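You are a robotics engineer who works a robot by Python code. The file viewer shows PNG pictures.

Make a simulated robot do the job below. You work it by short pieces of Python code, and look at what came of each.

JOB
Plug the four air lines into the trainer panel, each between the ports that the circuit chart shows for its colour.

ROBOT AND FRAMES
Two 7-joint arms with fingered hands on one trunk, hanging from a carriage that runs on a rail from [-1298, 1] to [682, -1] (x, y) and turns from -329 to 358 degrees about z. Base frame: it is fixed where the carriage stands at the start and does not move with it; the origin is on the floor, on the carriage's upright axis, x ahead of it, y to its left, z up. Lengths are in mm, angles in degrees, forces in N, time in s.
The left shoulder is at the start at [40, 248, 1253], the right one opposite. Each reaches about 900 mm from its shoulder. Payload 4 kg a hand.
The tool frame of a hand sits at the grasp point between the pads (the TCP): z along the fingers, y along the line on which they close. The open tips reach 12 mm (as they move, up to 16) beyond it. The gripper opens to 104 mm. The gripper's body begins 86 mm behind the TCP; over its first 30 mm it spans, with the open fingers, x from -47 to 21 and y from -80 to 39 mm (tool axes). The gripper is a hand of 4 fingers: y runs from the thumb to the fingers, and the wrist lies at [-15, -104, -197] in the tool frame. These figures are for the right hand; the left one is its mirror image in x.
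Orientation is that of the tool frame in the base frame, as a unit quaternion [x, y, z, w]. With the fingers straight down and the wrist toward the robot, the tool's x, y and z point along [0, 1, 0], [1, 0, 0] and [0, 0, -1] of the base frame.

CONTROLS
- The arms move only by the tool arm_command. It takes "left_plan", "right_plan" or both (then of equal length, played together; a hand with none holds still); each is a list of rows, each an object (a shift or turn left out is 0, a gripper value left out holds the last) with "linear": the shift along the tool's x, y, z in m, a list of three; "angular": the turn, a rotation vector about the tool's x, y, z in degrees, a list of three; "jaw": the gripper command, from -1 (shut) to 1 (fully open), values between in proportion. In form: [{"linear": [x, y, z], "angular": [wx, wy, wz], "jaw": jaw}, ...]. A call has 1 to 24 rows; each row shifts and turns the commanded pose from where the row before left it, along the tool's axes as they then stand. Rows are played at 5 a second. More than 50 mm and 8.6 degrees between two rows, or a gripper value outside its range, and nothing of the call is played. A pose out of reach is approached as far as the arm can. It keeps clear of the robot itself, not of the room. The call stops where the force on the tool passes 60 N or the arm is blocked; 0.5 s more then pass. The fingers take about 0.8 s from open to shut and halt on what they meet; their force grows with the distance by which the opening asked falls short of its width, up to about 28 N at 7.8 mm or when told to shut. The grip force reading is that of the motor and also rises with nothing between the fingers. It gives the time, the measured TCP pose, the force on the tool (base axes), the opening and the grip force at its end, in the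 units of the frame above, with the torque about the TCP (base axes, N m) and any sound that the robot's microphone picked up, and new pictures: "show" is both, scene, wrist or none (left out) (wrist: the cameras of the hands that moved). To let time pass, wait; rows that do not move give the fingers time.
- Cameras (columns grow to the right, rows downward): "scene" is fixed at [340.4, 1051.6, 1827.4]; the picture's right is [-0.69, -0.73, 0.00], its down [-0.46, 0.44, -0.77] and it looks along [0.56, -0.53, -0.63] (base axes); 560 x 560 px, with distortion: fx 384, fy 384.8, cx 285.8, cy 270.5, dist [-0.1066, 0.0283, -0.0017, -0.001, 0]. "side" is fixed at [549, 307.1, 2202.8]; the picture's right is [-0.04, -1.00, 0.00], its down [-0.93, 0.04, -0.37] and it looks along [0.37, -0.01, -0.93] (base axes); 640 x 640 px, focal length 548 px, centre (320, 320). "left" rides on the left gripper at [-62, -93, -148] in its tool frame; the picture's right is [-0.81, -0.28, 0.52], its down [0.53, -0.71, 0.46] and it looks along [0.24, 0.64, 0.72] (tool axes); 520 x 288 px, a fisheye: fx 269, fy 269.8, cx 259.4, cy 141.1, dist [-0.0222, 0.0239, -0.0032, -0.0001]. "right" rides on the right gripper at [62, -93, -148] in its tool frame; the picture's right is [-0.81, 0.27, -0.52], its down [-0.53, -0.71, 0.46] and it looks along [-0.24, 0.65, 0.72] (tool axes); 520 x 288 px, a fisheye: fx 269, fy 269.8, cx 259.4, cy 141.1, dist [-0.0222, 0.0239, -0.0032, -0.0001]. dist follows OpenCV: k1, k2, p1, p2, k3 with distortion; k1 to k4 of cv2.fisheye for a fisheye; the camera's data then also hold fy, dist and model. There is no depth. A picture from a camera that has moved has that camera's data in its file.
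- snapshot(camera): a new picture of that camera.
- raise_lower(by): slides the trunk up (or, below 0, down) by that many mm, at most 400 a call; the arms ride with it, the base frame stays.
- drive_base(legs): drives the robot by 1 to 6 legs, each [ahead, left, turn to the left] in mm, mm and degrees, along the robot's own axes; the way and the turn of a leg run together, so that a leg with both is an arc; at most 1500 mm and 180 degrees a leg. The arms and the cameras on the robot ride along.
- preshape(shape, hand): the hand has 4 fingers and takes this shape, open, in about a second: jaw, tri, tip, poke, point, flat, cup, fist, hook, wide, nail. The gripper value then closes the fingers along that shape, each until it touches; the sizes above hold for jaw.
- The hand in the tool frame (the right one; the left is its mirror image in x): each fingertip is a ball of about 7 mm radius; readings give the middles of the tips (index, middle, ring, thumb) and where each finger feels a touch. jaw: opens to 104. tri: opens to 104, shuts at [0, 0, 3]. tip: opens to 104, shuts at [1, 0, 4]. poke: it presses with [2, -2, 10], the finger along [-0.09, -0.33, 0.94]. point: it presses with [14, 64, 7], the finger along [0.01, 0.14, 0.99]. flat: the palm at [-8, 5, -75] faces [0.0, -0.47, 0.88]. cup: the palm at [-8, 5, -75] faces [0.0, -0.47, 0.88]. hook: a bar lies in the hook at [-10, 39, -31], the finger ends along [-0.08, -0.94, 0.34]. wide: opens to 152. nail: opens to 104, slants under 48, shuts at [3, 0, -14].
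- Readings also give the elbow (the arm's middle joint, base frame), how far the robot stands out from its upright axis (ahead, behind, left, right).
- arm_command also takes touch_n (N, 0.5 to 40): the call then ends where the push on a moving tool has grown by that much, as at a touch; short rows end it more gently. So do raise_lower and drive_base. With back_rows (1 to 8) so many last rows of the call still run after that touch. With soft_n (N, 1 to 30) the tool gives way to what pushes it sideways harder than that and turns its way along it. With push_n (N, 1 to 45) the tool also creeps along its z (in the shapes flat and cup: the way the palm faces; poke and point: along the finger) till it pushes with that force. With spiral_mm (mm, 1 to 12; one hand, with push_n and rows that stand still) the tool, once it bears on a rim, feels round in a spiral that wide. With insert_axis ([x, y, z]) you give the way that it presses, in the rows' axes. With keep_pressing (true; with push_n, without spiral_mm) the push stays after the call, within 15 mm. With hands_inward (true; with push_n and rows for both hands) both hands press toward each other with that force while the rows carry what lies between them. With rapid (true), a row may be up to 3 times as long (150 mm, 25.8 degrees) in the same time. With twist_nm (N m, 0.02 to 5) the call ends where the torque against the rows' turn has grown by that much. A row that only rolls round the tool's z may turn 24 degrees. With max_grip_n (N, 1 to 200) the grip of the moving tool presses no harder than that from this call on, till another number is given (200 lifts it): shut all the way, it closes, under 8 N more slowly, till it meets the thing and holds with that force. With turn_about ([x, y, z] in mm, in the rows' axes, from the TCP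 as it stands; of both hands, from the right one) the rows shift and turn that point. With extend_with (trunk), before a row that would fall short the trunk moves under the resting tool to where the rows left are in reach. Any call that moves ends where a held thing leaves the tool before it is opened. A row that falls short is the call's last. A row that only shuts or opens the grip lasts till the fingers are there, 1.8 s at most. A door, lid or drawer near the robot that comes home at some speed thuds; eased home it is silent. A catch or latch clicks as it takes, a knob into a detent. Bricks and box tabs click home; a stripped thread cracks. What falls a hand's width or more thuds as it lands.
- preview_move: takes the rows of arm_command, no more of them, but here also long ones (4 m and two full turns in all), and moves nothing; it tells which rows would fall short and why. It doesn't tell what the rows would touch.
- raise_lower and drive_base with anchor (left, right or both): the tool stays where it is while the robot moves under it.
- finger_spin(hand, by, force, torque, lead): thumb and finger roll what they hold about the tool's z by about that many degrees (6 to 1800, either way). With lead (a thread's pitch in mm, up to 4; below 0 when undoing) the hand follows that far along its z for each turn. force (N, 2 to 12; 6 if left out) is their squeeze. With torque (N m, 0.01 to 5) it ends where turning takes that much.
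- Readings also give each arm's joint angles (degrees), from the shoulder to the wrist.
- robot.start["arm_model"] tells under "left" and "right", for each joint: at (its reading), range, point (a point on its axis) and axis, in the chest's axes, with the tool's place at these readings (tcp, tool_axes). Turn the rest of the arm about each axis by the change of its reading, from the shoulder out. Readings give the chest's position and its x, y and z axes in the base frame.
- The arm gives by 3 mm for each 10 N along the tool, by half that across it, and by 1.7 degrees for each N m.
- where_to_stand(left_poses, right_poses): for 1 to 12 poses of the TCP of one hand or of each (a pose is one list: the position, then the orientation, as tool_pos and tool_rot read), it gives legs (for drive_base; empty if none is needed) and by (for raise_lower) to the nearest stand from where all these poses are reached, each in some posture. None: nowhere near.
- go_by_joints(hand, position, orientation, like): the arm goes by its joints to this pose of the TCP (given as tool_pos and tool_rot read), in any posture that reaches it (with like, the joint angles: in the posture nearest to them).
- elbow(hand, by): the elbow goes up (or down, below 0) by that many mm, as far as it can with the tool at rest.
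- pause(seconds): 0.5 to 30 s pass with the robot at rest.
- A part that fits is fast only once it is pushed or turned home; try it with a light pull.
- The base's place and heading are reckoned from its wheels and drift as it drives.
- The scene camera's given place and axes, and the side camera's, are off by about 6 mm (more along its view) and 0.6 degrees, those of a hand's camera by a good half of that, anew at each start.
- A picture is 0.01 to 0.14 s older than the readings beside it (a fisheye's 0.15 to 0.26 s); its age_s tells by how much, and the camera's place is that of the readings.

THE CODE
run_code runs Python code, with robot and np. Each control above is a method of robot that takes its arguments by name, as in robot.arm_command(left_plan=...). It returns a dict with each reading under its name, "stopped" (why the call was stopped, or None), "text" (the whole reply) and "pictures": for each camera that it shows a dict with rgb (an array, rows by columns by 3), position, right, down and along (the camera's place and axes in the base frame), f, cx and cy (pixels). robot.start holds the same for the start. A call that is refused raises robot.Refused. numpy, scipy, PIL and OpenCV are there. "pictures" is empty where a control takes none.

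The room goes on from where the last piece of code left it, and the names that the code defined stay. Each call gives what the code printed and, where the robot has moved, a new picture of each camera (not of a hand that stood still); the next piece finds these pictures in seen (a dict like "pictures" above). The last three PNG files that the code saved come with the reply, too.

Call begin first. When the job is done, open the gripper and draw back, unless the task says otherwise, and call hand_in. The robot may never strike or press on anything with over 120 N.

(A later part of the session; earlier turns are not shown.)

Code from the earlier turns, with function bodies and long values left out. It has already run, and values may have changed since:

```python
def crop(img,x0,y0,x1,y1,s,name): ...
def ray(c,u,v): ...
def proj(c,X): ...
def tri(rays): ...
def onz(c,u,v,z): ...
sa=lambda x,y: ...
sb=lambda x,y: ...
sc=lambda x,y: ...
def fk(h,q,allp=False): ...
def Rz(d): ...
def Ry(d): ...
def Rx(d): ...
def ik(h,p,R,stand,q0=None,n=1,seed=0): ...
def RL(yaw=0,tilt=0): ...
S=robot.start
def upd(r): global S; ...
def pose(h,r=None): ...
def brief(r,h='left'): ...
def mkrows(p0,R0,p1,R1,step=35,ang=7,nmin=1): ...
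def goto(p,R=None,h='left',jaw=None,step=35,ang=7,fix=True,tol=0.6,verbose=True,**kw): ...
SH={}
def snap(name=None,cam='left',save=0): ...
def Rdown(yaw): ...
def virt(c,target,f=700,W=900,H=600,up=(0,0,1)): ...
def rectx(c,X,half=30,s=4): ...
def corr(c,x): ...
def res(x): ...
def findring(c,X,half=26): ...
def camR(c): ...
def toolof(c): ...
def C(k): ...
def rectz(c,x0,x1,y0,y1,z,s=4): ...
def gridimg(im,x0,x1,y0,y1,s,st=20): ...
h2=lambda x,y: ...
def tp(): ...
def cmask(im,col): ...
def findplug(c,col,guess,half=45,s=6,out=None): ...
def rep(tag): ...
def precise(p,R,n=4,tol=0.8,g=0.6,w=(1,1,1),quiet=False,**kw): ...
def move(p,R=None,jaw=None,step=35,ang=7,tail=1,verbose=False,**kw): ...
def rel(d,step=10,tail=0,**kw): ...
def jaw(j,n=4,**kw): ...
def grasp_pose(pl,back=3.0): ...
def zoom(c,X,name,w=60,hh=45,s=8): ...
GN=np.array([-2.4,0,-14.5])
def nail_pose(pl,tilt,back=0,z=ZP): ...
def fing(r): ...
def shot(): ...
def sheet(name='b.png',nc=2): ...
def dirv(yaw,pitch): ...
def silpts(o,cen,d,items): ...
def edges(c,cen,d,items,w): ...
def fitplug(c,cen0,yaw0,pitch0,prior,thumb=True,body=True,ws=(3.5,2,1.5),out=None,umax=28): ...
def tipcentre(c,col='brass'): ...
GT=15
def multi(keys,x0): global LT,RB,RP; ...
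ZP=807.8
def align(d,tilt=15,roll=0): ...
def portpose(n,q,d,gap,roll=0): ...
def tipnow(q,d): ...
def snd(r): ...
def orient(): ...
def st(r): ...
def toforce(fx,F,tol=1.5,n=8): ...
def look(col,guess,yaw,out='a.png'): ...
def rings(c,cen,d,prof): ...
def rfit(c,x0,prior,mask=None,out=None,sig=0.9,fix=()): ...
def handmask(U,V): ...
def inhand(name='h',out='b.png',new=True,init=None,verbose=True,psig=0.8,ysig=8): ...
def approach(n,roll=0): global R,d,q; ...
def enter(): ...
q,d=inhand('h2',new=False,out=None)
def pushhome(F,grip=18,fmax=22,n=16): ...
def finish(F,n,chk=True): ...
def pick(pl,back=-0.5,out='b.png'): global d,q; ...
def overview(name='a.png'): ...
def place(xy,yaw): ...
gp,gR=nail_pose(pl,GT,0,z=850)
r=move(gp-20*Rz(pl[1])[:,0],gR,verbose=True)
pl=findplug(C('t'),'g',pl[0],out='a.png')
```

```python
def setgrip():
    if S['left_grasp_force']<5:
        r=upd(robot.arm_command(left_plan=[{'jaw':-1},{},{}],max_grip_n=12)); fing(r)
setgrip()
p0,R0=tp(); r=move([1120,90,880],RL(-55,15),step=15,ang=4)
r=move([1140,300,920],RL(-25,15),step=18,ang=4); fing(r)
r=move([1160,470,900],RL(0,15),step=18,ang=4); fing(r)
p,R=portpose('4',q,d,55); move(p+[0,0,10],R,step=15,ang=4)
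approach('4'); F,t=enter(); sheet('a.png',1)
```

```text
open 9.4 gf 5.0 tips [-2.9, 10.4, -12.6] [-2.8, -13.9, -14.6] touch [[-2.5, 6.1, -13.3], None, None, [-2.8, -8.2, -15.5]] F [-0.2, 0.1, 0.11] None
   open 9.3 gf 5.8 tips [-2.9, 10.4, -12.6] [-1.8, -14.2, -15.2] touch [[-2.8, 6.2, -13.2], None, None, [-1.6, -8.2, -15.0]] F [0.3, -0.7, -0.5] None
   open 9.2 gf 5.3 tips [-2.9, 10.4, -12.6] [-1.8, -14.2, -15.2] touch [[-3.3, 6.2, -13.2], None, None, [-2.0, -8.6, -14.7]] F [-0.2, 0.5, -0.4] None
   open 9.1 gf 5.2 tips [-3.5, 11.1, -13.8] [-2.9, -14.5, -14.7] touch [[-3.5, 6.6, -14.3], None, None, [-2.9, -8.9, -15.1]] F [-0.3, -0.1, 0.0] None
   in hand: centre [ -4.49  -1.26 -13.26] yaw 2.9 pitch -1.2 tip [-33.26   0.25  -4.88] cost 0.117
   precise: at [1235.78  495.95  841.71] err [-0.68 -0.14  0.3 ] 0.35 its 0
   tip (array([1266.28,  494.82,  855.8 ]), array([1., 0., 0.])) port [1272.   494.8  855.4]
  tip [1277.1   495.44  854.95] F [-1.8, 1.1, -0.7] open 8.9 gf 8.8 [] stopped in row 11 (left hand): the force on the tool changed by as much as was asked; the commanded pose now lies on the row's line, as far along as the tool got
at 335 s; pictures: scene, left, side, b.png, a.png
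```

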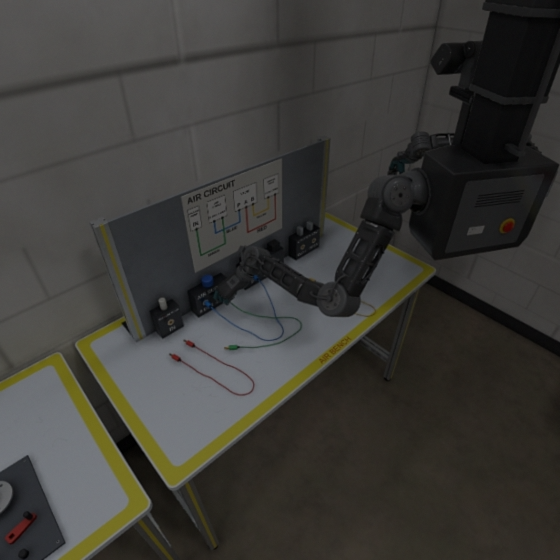

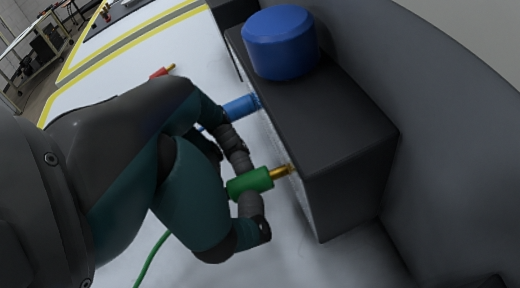

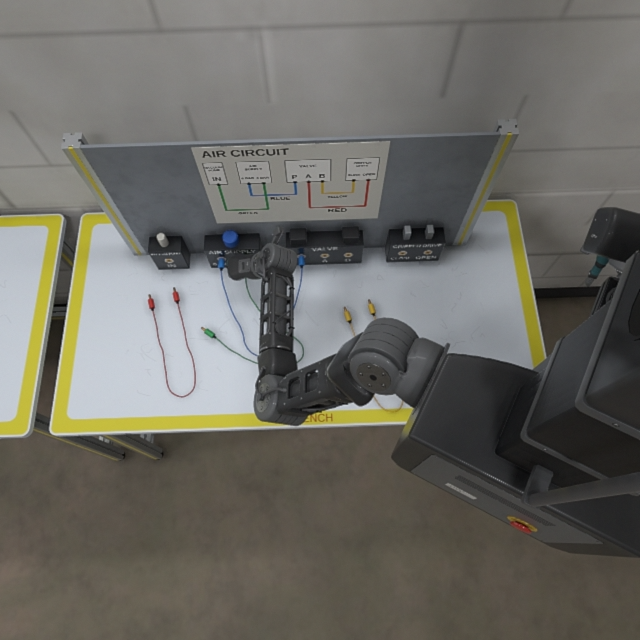

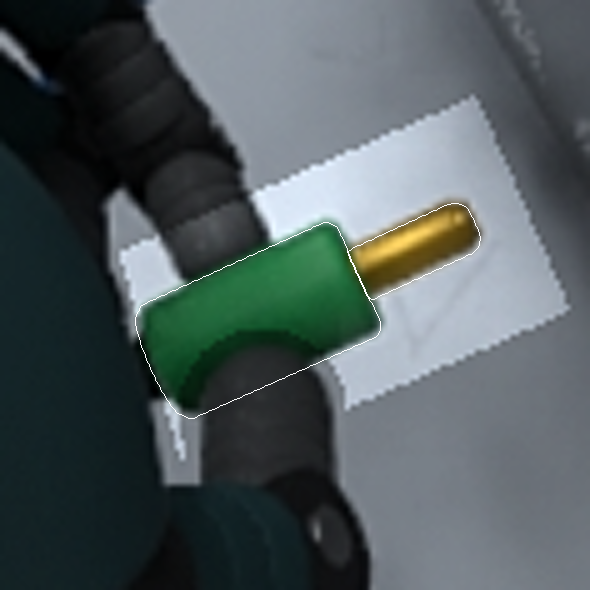

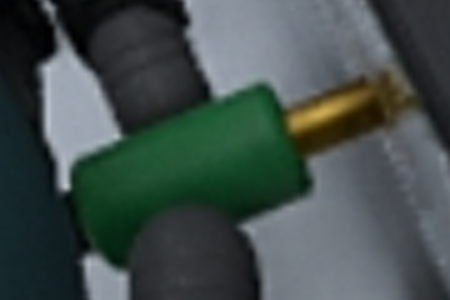

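```python
heard,F,t=pushhome(F); sheet('b.png',3)
if heard: print(finish(F,'4'))
```

```text
tip [1277.3   495.09  854.93] F [-2.52, 0.99, -0.36] open 8.5 gf 17.6 [] 
  tip [1278.22  496.23  855.12] F [-4.32, 0.61, -0.64] open 8.4 gf 17.8 [] 
  tip [1280.93  495.72  856.15] F [-4.06, 1.08, -0.55] open 8.4 gf 18.1 [] 
  tip [1282.63  495.4   855.36] F [-6.03, 0.23, -0.38] open 8.4 gf 18.4 [] 
  tip [1283.24  495.54  854.93] F [-10.45, -0.57, 1.25] open 8.3 gf 18.0 [] 
  tip [1283.34  496.25  855.58] F [-13.33, -1.64, 1.49] open 8.3 gf 18.5 [] 
  tip [1284.34  495.99  854.16] F [-16.85, -1.35, 2.74] open 8.9 gf 18.5 [] 
  tip [1285.55  495.24  855.76] F [-15.33, -0.06, 1.05] open 9.0 gf 18.3 [] 
  tip [1290.29  494.85  854.54] F [-13.14, -0.44, -0.73] open 8.8 gf 18.6 ['heard: snap'] 
  tip [1290.39  494.93  854.37] F [-12.86, -0.56, -0.44] open 8.9 gf 17.9 [] 
  tip [1290.24  494.76  856.07] F [-6.15, 1.4, -3.07] open 8.4 gf 17.5 [] 
  tip [1288.6   496.12  856.9 ] F [1.56, 2.05, -3.71] open 7.8 gf 17.7 [] 
  tip [1288.54  494.23  855.81] F [3.67, -0.05, -2.8] open 7.9 gf 18.3 [] 
   PULL TEST True [ 3.67 -0.05 -2.8 ] 1.8
  tip [1290.29  495.95  856.44] F [-3.54, -1.65, 0.63] open 8.1 gf 18.3 [] 
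  tip [1290.25  495.9   856.49] F [-5.3, -0.67, -0.44] open 8.0 gf 17.9 [] 
  tip [1288.83  496.26  854.89] F [-2.44, 0.61, -0.22] open 8.0 gf 17.8 [] 
   jaw None 29.6 0.0 [[-2.4, 21.7, -14.3], [8.8, -4.8, -48.0], [25.0, -7.2, -56.1], [-2.0, -23.1, -15.9]] F [-0.87, 0.12, 0.09]
True
at 362 s; pictures: scene, left, side, b.png, a.png
```

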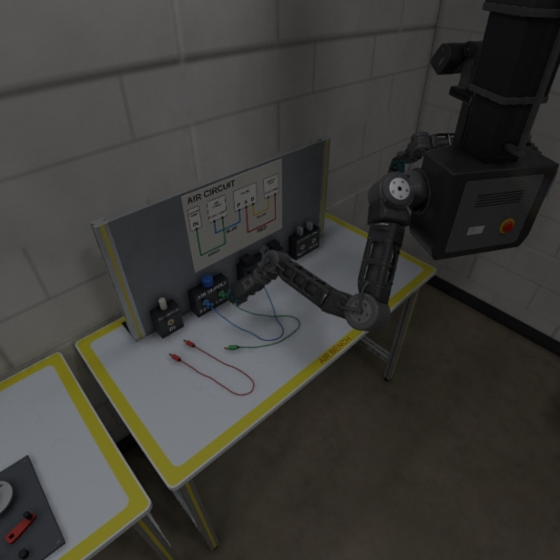

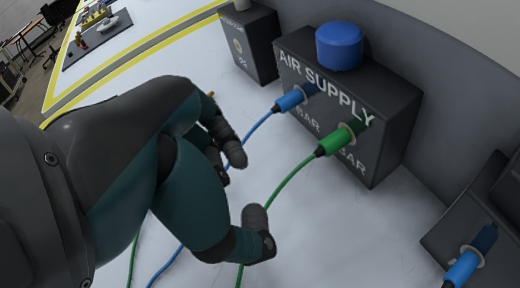

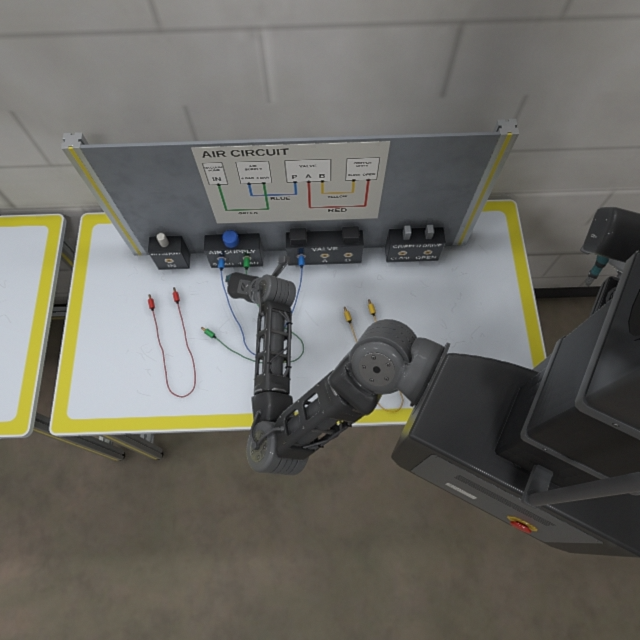

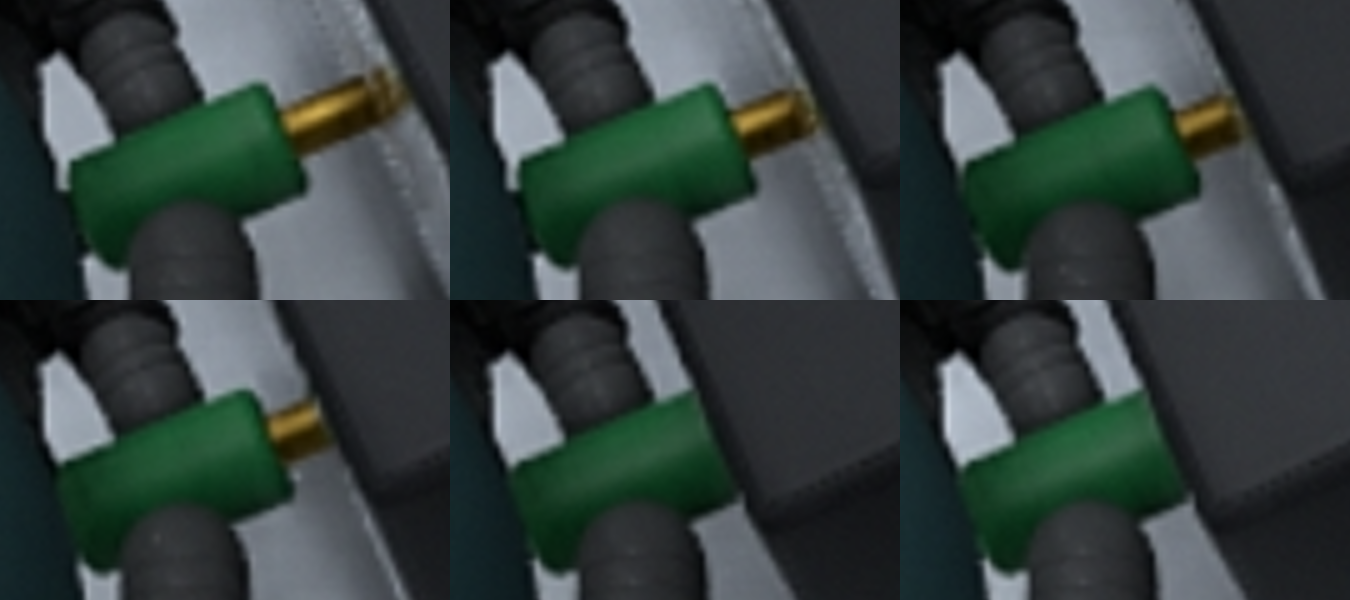

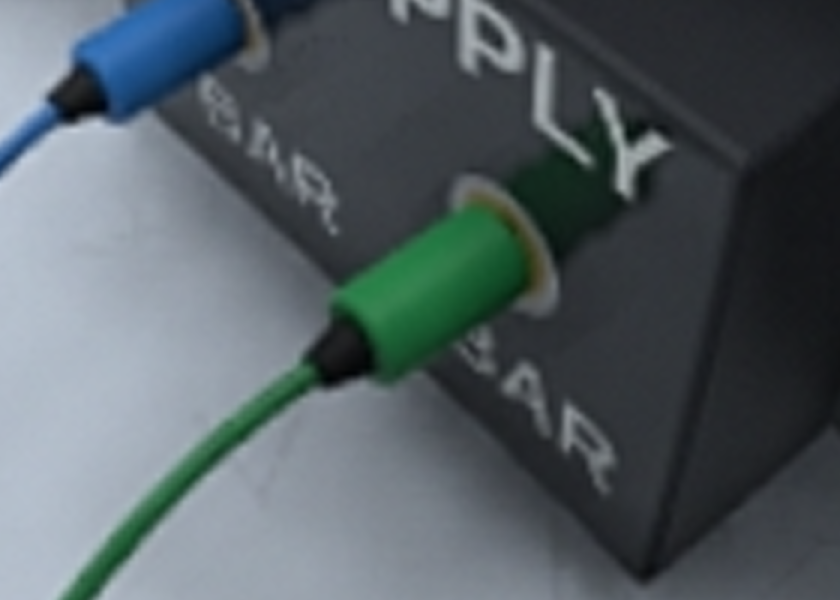

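```python
c=C('chk'); p0,R0=toolof(SH['chk'])
for uv,xx in [((270,243),-11),((262,262),-3),((245,262),-3),((215,263),-3)]:
    o,v=ray(c,*uv); o=R0.T@(o-p0); v=R0.T@v; print(uv,o+v*(xx-o[0])/v[0])
pl=look('y',(1110,226),15)
ok=pick(pl,back=0.5); brief(S)
```

```text
(270, 243) [-11.   -47.39 -26.5 ]
(262, 262) [ -3.   -54.67 -25.56]
(245, 262) [ -3.   -56.39 -41.79]
(215, 263) [ -3.   -59.54 -64.07]
plug y [1109.4   221.98] yaw 15.7 tip at 29.6 area 500
   precise: at [1109.44  222.16  805.15] err [-0.86 -0.07 -0.22] 0.29 its 1
   down [1109.97  221.83  809.08] [None, [8.4, 3.3, -23.6], None, None] touch
   open 9.8 gf 8.0 tips [-2.6, 11.5, -14.0] [-2.7, -14.3, -15.2] touch [[-2.6, 7.2, -12.8], None, None, [-3.4, -8.3, -14.6]] F [-0.68, -0.31, 3.12] None
   open 9.5 gf 7.8 tips [-2.8, 10.9, -12.7] [-2.5, -13.5, -15.6] touch [[-3.0, 7.1, -13.8], None, None, [-2.8, -8.0, -15.2]] F [0.05, -0.72, -0.11] None
   in hand: centre [ -2.44  -1.32 -14.62] yaw -2.2 pitch -0.4 tip [-31.35  -2.5   -6.69] cost 0.082
left t 373.4 stop None pos [1109.2  223.4  807.7] F [0.3, -0.7, -0.8] open 9.5 gf 7.8 q [-21, -2, 8, 113, -37, -103, 127]
   | left_touch: [[-3.0, 7.1, -13.8], -, -, [-2.8, -8.0, -15.2]]
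at 373 s; pictures: scene, left, side, a.png, b.png
```

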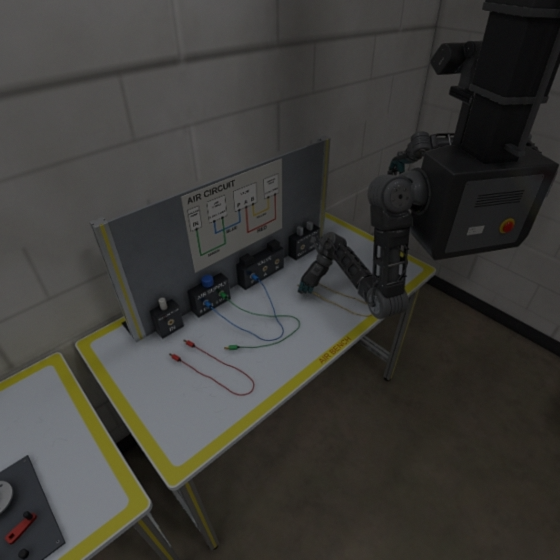

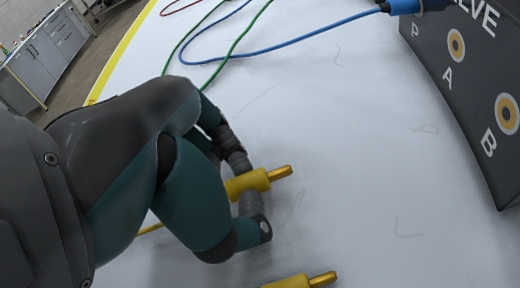

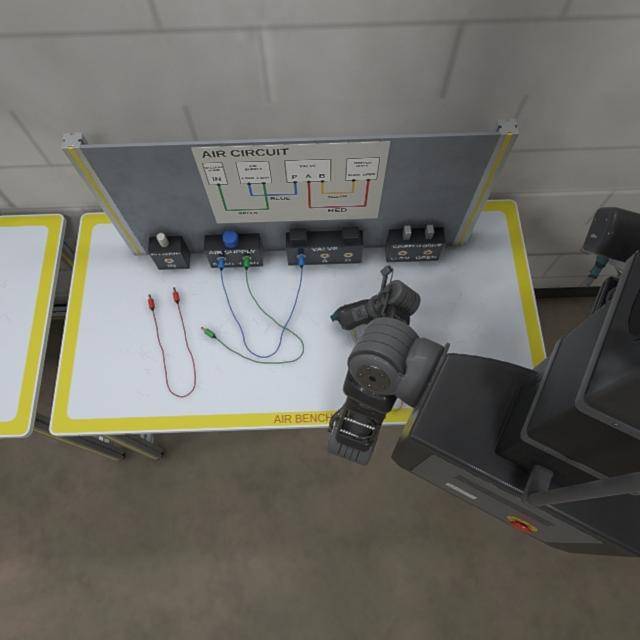

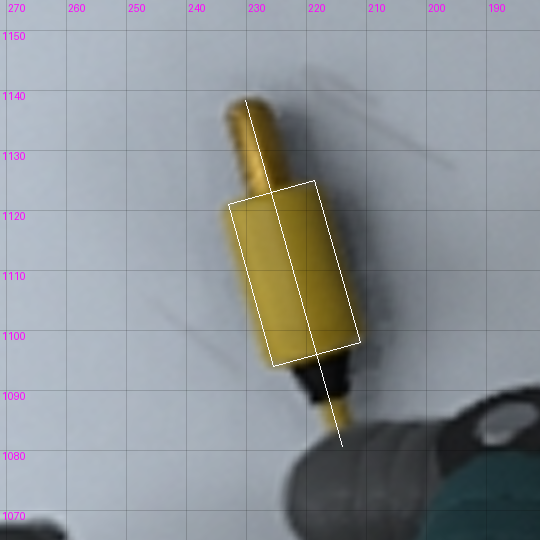

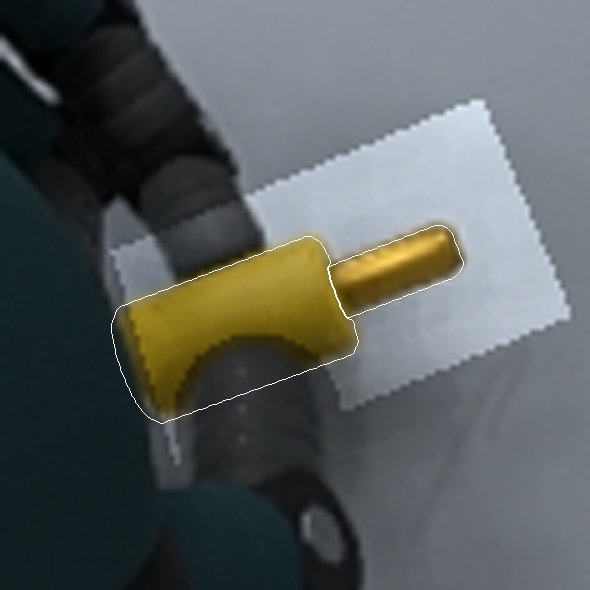

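```python
def insert(n,roll=0):
    approach(n,roll); F,t=enter()
    if t[0]<1275.3 or abs(F[1])>3 or abs(F[2])>3:
        print('NOT CLEANLY IN'); sheet('b.png',1); return False
    heard,F,t=pushhome(F); sheet('b.png',3)
    if not heard: print('NO SNAP'); return False
    return finish(F,n)
setgrip()
p0,R0=tp(); move(p0+[5,0,40],step=12)
p,R=portpose('B',q,d,55); move(p+[0,0,8],R,step=15,ang=4)
print(insert('B'))
```

```text
open 8.5 gf 7.5 tips [-2.9, 11.3, -13.1] [-2.5, -13.5, -15.6] touch [[-2.8, 6.4, -13.7], None, None, [-3.0, -8.8, -15.0]] F [-0.3, 0.4, -0.1] None
   in hand: centre [ -2.33  -1.54 -13.69] yaw -1.0 pitch -0.4 tip [-31.25  -2.04  -5.73] cost 0.149
   precise: at [1238.69  216.39  841.53] err [ 0.32  0.13 -0.05] 0.12 its 1
   tip (array([1267.32,  214.87,  855.36]), array([1., 0., 0.])) port [1272.   214.7  855.4]
  tip [1277.01  215.78  855.55] F [-1.5, -0.9, -0.7] open 8.9 gf 7.4 [] stopped in row 11 (left hand): the force on the tool changed by as much as was asked; the commanded pose now lies on the row's line, as far along as the tool got
  tip [1277.16  215.76  855.54] F [-1.72, 0.22, -0.54] open 8.3 gf 18.2 [] 
  tip [1278.23  216.87  854.71] F [-4.18, 0.31, -0.23] open 8.4 gf 18.2 [] 
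  tip [1277.5   214.94  854.37] F [-6.59, 0.03, 0.14] open 8.4 gf 18.0 [] 
  tip [1280.81  215.27  855.04] F [-7.62, -0.29, 0.36] open 8.4 gf 17.5 [] 
  tip [1282.14  214.59  855.18] F [-10.31, -1.01, 1.24] open 8.4 gf 17.9 [] 
  tip [1283.65  215.6   854.85] F [-11.0, -0.65, 0.28] open 8.4 gf 17.7 [] 
  tip [1284.61  215.09  853.98] F [-13.33, -0.63, 1.19] open 8.5 gf 18.0 [] 
  tip [1285.39  214.72  854.67] F [-15.51, -0.5, 1.72] open 8.4 gf 17.4 [] 
  tip [1289.35  214.3   855.36] F [-12.45, -0.36, -0.34] open 7.8 gf 17.7 ['heard: snap'] 
  tip [1289.42  214.33  855.46] F [-12.98, -0.36, -1.2] open 7.8 gf 18.1 [] 
  tip [1288.83  215.79  856.09] F [-7.51, 0.63, -1.16] open 8.0 gf 17.8 [] 
  tip [1287.86  214.28  856.01] F [-0.04, -0.19, -2.63] open 7.3 gf 17.9 [] 
  tip [1286.57  215.12  856.47] F [3.86, -0.9, -2.4] open 7.1 gf 18.3 [] 
   PULL TEST True [ 3.86 -0.9  -2.4 ] 2.8
  tip [1287.81  213.97  856.22] F [-2.56, -0.38, 0.56] open 7.8 gf 17.9 [] 
  tip [1288.83  214.98  854.26] F [-6.57, 0.33, 0.49] open 8.0 gf 18.1 [] 
  tip [1288.32  215.67  855.43] F [-2.17, 0.8, -0.91] open 7.6 gf 18.2 [] 
   jaw None 29.9 0.0 [[-2.2, 21.5, -14.6], [8.8, -3.5, -46.8], [24.7, -6.8, -56.2], [-2.3, -23.0, -14.8]] F [-0.09, 0.19, -0.12]
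True
at 411 s; pictures: scene, left, side, b.png, a.png
```

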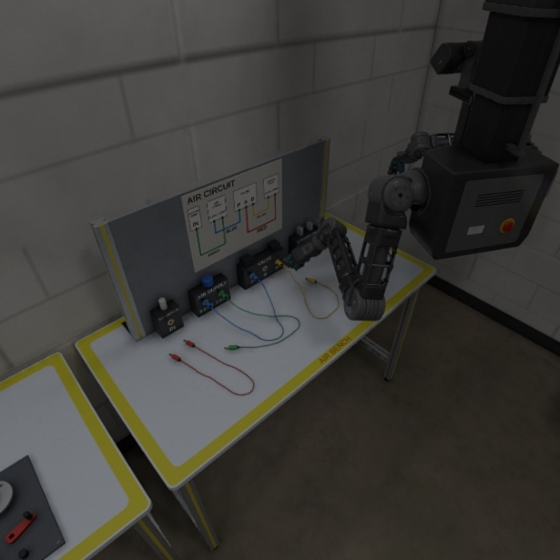

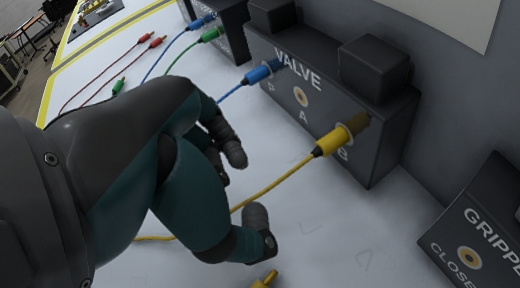

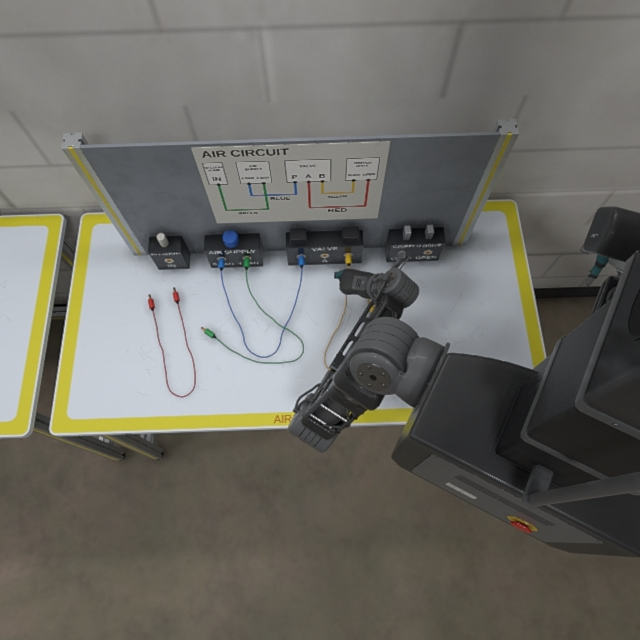

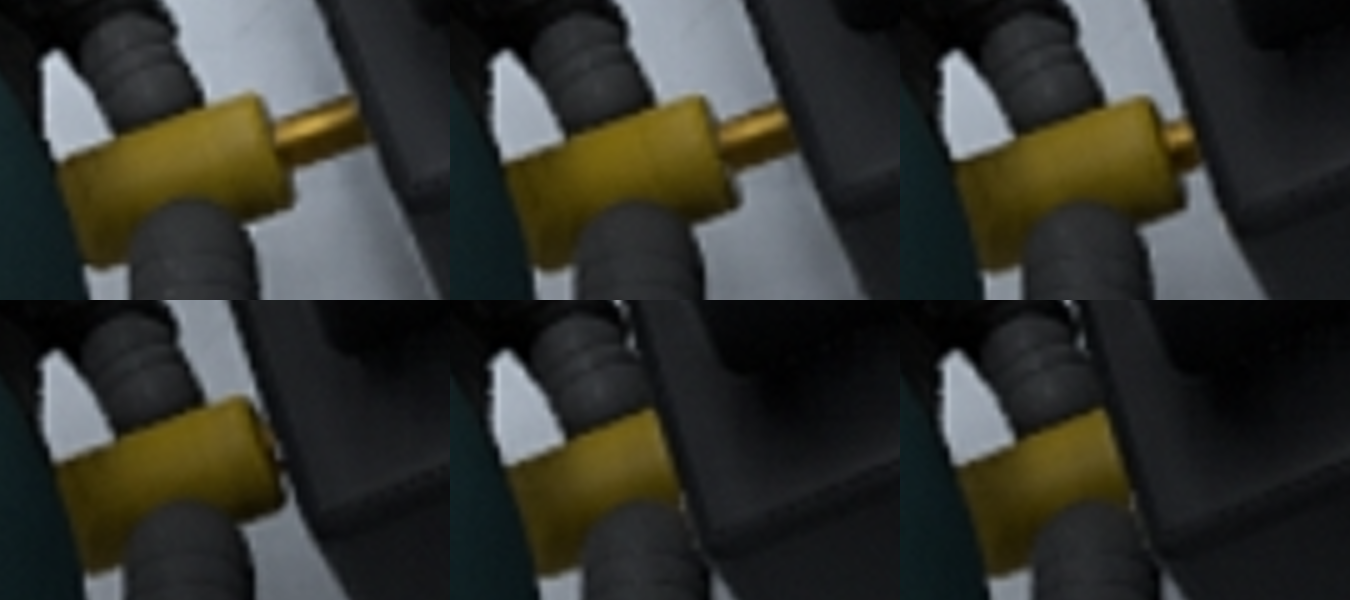

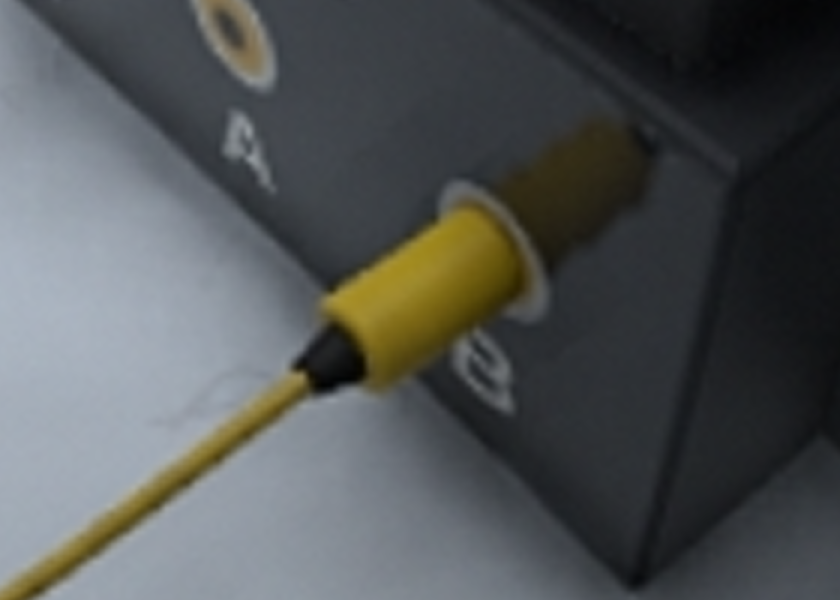

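```python
pl=look('y',(1130,156),0)
ok=pick(pl,back=1.5); brief(S)
```

```text
plug y [1130.25  155.81] yaw 18.8 tip at 29.4 area 500
   precise: at [1130.59  155.23  803.78] err [ 0.4  -0.55 -1.6 ] 0.12 its 2
   down [1129.8   154.75  810.72] [None, [8.7, 2.6, -24.2], None, None] touch
   open 9.4 gf 7.4 tips [-3.2, 10.9, -13.9] [-2.7, -14.1, -14.5] touch [[-3.2, 6.2, -13.2], None, None, [-2.4, -7.7, -14.9]] F [-0.25, -0.13, 3.12] None
   open 9.3 gf 7.6 tips [-3.5, 10.7, -13.1] [-2.7, -14.1, -14.5] touch [[-2.7, 6.6, -13.0], None, None, [-2.7, -7.6, -15.4]] F [0.27, 0.12, -0.06] None
   in hand: centre [ -1.96  -1.36 -14.64] yaw -1.4 pitch -0.3 tip [-30.89  -2.08  -6.72] cost 0.073
left t 422.9 stop None pos [1130.3  154.1  807.4] F [0.2, -0.3, -0.4] open 9.3 gf 7.6 q [-11, -2, 1, 105, -38, -110, 135]
   | left_touch: [[-2.7, 6.6, -13.0], -, -, [-2.7, -7.6, -15.4]]
at 423 s; pictures: scene, left, side, a.png, b.png
```

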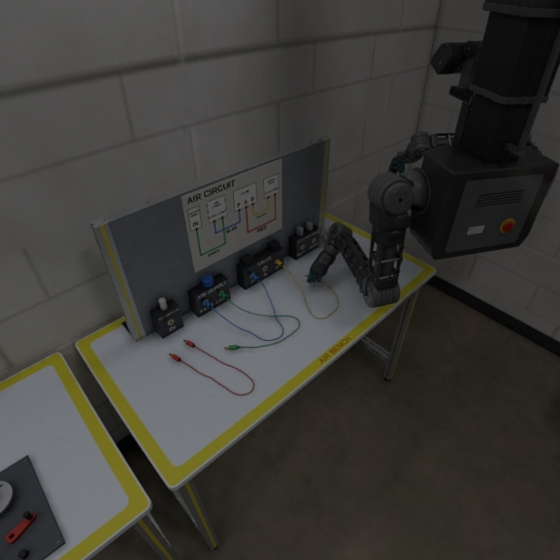

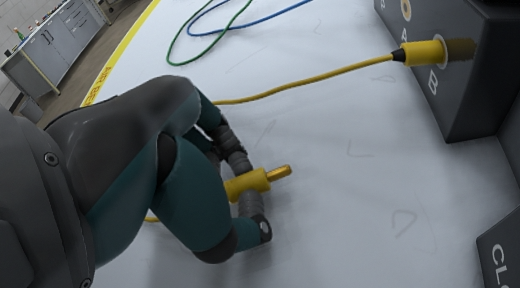

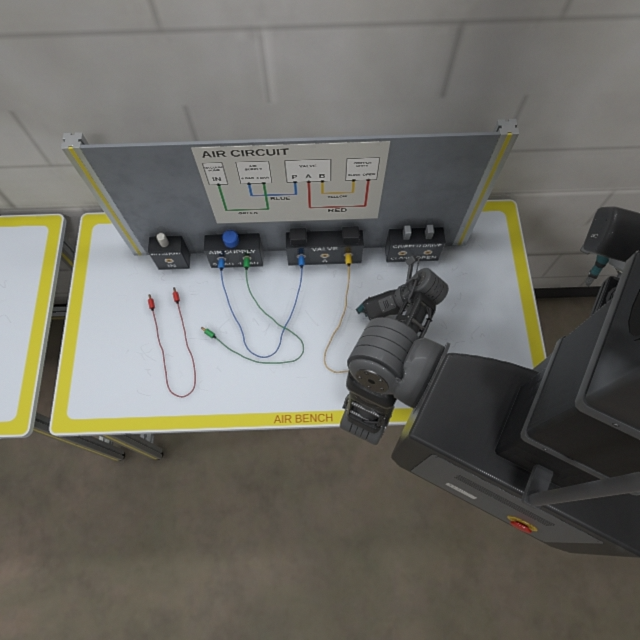

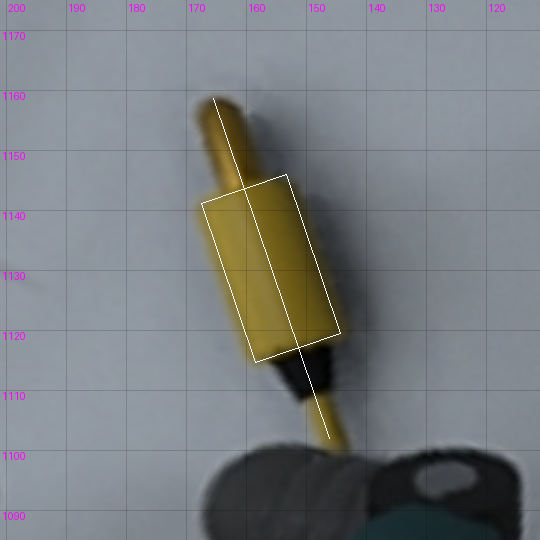

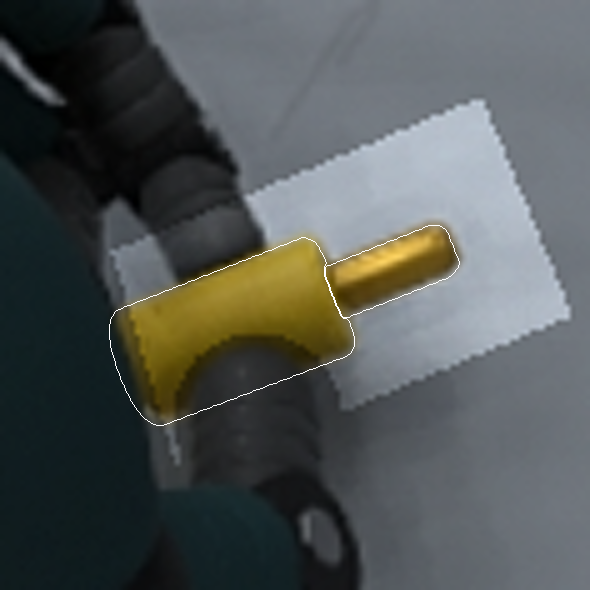

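```python
setgrip()
p0,R0=tp(); move(p0+[12,-10,30],Rx(-8)@RL(5,15),step=10,ang=4,verbose=True)
p,R=portpose('CL',q,d,55,-8); move(p+[0,0,5],R,step=15,ang=4,verbose=True)
print(insert('CL',-8))
```

```text
left t 424.5 stop None pos [1142.   144.9  838.6] F [0.4, -0.6, 0.8] open 9.3 gf 7.8 q [-16, 2, 1, 116, -30, -105, 123]
   | left_touch: [[-3.1, 5.6, -13.5], -, -, [-3.0, -7.6, -15.5]]
left t 426.7 stop None pos [1188.4   61.9  845.7] F [0.9, 0.1, 0.2] open 9.4 gf 7.7 q [-3, 0, -5, 105, -32, -107, 124]
   | left_touch: [[-3.3, 5.9, -13.9], -, -, [-1.4, -7.5, -14.5]]
   open 9.4 gf 7.4 tips [-3.5, 10.7, -13.1] [-0.8, -13.8, -15.2] touch [[-3.3, 6.7, -14.2], None, None, [-1.9, -8.6, -15.5]] F [-0.4, 0.0, 0.7] None
   in hand: centre [ -1.09  -1.21 -14.58] yaw -4.2 pitch -1.0 tip [-29.86  -3.42  -6.34] cost 0.117
   precise: at [1238.76   64.01  840.59] err [-1.1  -0.1  -0.43] 0.19 its 4
   tip (array([1265.94,   64.61,  854.89]), array([ 1.,  0., -0.])) port [1272.    64.7  855.4]
  tip [1275.97   65.06  855.56] F [-1.8, -0.5, 0.3] open 9.4 gf 7.6 [] stopped in row 10 (left hand): the force on the tool changed by as much as was asked; the commanded pose now lies on the row's line, as far along as the tool got
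  tip [1275.83   64.94  855.44] F [-1.39, -0.5, 0.53] open 8.3 gf 18.0 [] 
  tip [1276.96   65.39  854.92] F [-3.84, -0.18, -0.11] open 8.2 gf 18.5 [] 
  tip [1279.56   64.68  855.66] F [-3.02, 0.3, -0.55] open 8.2 gf 18.2 [] 
  tip [1280.67   65.81  855.03] F [-5.51, -0.11, 0.24] open 8.3 gf 18.2 [] 
  tip [1281.89   64.54  854.4 ] F [-8.45, -0.6, 0.92] open 8.4 gf 17.7 [] 
  tip [1283.1    65.15  854.6 ] F [-10.09, 0.43, -0.25] open 8.4 gf 17.8 [] 
  tip [1283.68   64.71  854.53] F [-12.44, 0.54, 0.5] open 8.5 gf 18.3 [] 
  tip [1283.82   64.79  855.71] F [-14.81, 0.15, 1.56] open 8.4 gf 17.8 [] 
  tip [1288.58   65.16  856.09] F [-12.31, -0.27, 0.8] open 8.6 gf 17.7 ['heard: snap'] 
  tip [1288.1    64.93  855.18] F [-15.54, -0.04, 0.02] open 8.6 gf 17.8 [] 
  tip [1287.29   64.7   855.18] F [-8.27, -0.16, -0.81] open 8.1 gf 18.0 [] 
  tip [1286.27   65.27  856.17] F [1.05, -1.11, -3.36] open 7.2 gf 17.8 [] 
  tip [1286.     65.15  856.01] F [2.52, -0.45, -2.56] open 7.2 gf 17.4 [] 
  tip [1285.58   65.07  855.42] F [5.09, -0.92, -2.66] open 7.5 gf 18.3 [] 
   PULL TEST True [ 5.09 -0.92 -2.66] 2.5
  tip [1286.58   64.49  856.53] F [-2.69, -0.05, 0.68] open 7.9 gf 17.8 [] 
  tip [1286.76   65.09  854.18] F [-5.99, -0.22, 2.04] open 7.8 gf 18.2 [] 
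  tip [1286.95   65.08  854.22] F [-7.02, 0.61, 0.85] open 7.8 gf 18.2 [] 
  tip [1287.15   65.14  855.06] F [-0.97, 0.11, -0.35] open 7.6 gf 18.3 [] 
   jaw None 29.1 0.2 [[-1.4, 22.3, -14.0], [8.6, -3.9, -47.5], [24.7, -6.3, -55.3], [-2.4, -21.8, -14.7]] F [-0.09, 0.08, 0.17]
True
at 464 s; pictures: scene, left, side, b.png, a.png
```

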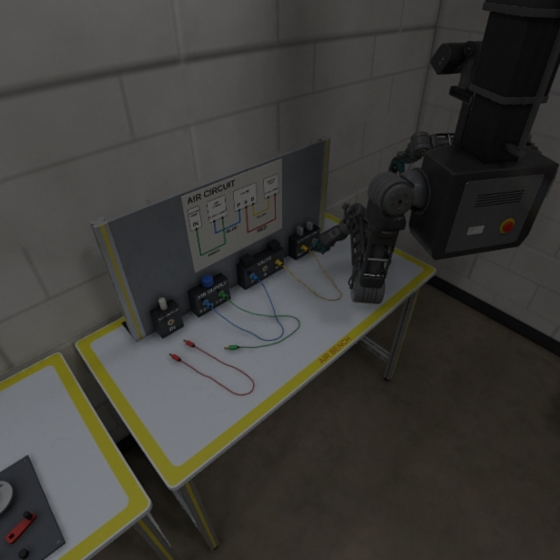

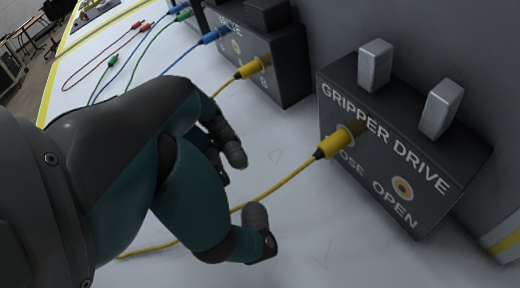

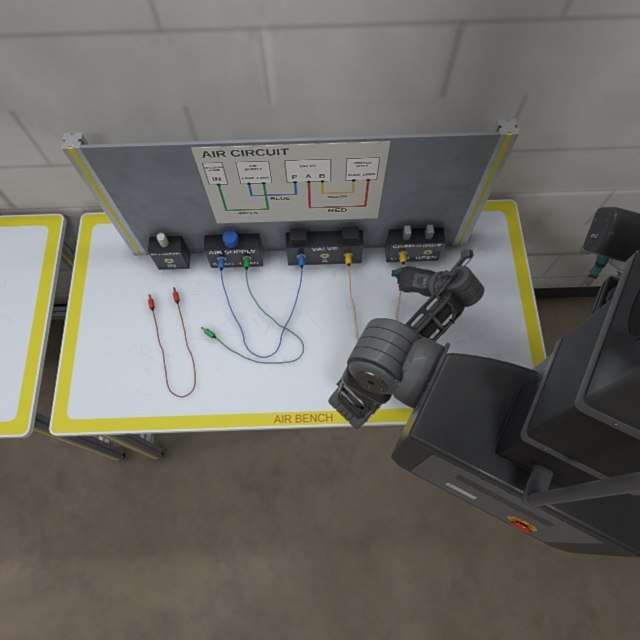

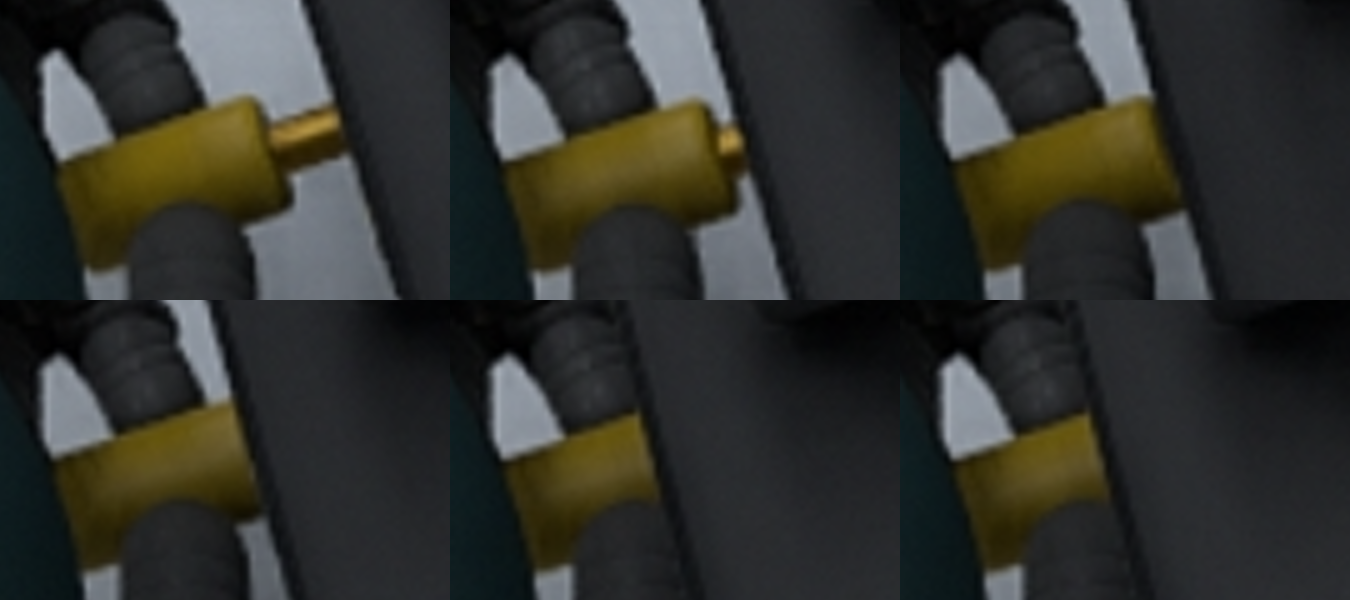

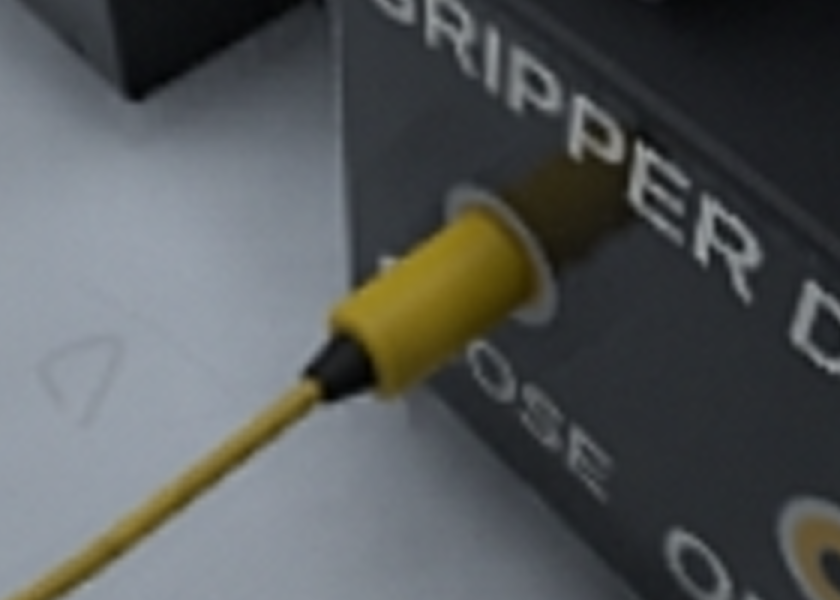

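```python
r=move([1150,350,920],RL(0,15),tail=0)
pl=look('r',(1184,697),15); brief(S)
ok=pick(pl,back=1.5); brief(S)
```

```text
plug r [1183.88  697.61] yaw 15.4 tip at 30.1 area 486
left t 469.4 stop None pos [1158.6  682.3  848.2] F [-0.4, 0.0, -0.1] open 29.1 gf 0.0 q [-30, 28, 56, 81, 3, -70, 95]
   precise: at [1183.29  697.25  804.91] err [-0.53 -0.34 -0.46] 0.33 its 0
   down [1182.92  696.78  808.76] [None, None, None, [2.3, -24.3, -7.5]] touch
   open 10.2 gf 7.2 tips [-3.8, 10.2, -14.0] [-3.1, -13.2, -14.7] touch [[-2.4, 8.4, -13.7], None, None, [-2.0, -9.0, -14.2]] F [0.04, -0.49, 2.2] None
   open 10.0 gf 3.4 tips [-4.7, 11.5, -12.8] [-3.1, -13.2, -14.7] touch [[-4.3, 7.6, -13.3], None, None, [-3.0, -8.7, -14.7]] F [-0.3, -0.22, -0.02] None
   in hand: centre [ -4.93  -1.01 -13.94] yaw -0.4 pitch -1.9 tip [-33.63  -1.24  -5.19] cost 0.116
left t 477.1 stop None pos [1183.6  696.1  807.4] F [-0.1, 0.5, -0.5] open 10.0 gf 3.4 q [-23, 33, 51, 65, 1, -63, 97]
   | left_touch: [[-4.3, 7.6, -13.3], -, -, [-3.0, -8.7, -14.7]]
at 477 s; pictures: scene, left, side, a.png, b.png
```

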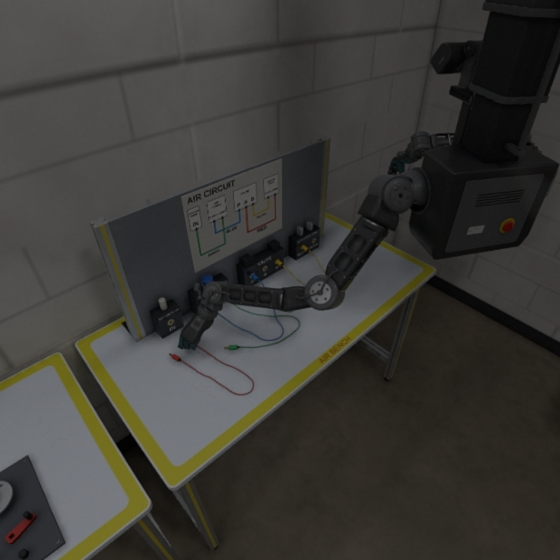

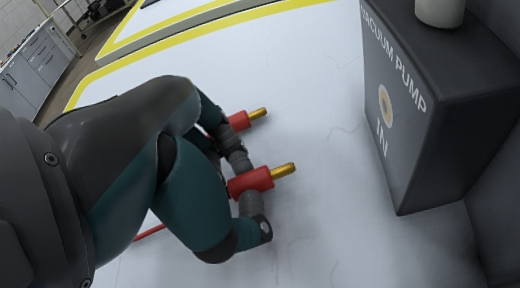

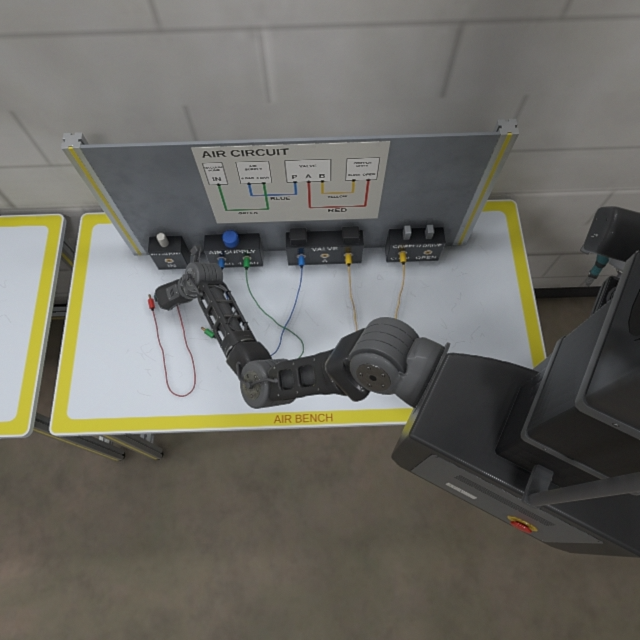

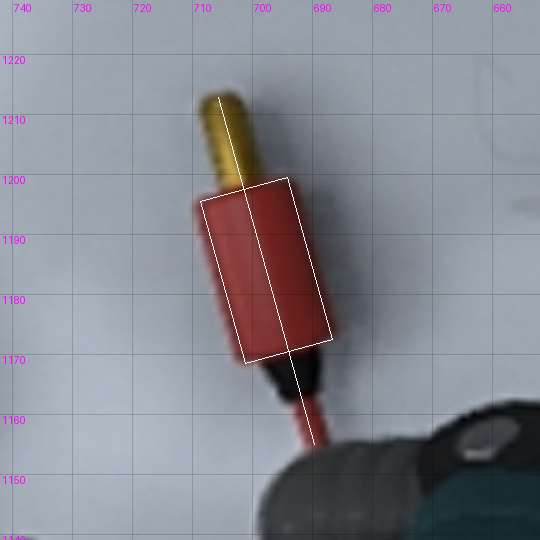

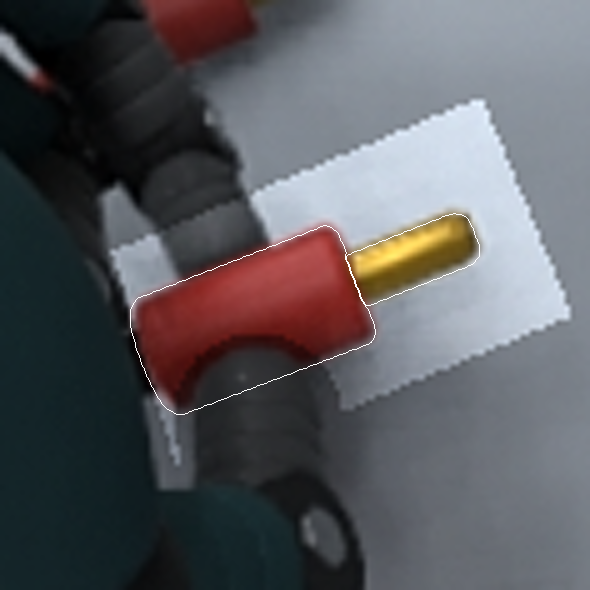

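```python
setgrip()
r=move([1160,690,940],RL(5,15),step=18,ang=4)
r=move([1080,540,950],RL(-15,15),step=18,ang=4); fing(r)
r=move([1060,360,900],RL(-30,15),step=15,ang=4); fing(r); brief(r)
place((1065,270),-35)
r=move([1110,450,920],RL(-10,15),tail=0)
r=move([1120,720,890],RL(20,15)); snap('t'); gridimg(rectz(C('t'),1040,1220,640,820,ZP,4),1040,1220,640,820,4,20).save('b.png'); overview()
```

```text
open 9.6 gf 5.6 tips [-2.5, 11.0, -14.1] [-3.1, -13.2, -14.7] touch [[-3.3, 6.0, -14.6], None, None, [-3.0, -8.9, -15.6]] F [-0.2, 0.07, 0.14] None
   open 9.2 gf 5.4 tips [-3.4, 11.3, -12.8] [-2.0, -13.8, -15.4] touch [[-2.5, 6.8, -13.9], None, None, [-2.3, -7.7, -15.3]] F [0.6, 0.0, 0.2] None
   open 9.0 gf 5.9 tips [-3.4, 11.3, -12.8] [-2.7, -14.7, -14.2] touch [[-3.0, 5.8, -12.6], None, None, [-3.2, -9.0, -15.0]] F [0.0, 0.3, -0.5] None
left t 485.7 stop None pos [1060.5  360.1  901.9] F [0.0, 0.3, -0.5] open 9.0 gf 5.9 q [-59, -1, 34, 140, -5, -62, 82]
   | left_touch: [[-3.0, 5.8, -12.6], -, -, [-3.2, -9.0, -15.0]]
   open 9.0 gf 5.1 tips [-3.4, 11.3, -12.8] [-2.7, -14.7, -14.2] touch [[-3.2, 5.8, -12.7], None, None, [-3.6, -8.4, -14.1]] F [0.3, -0.1, 0.1] None
   down [1064.99  269.74  808.33] touch
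   jaw None 27.2 0.1 [[-2.1, 20.8, -13.5], [8.3, -4.6, -48.1], [24.3, -7.0, -55.3], [-2.1, -21.5, -14.9]] F [0.07, -0.01, -0.01]
at 500 s; pictures: scene, left, side, b.png, a.png
```

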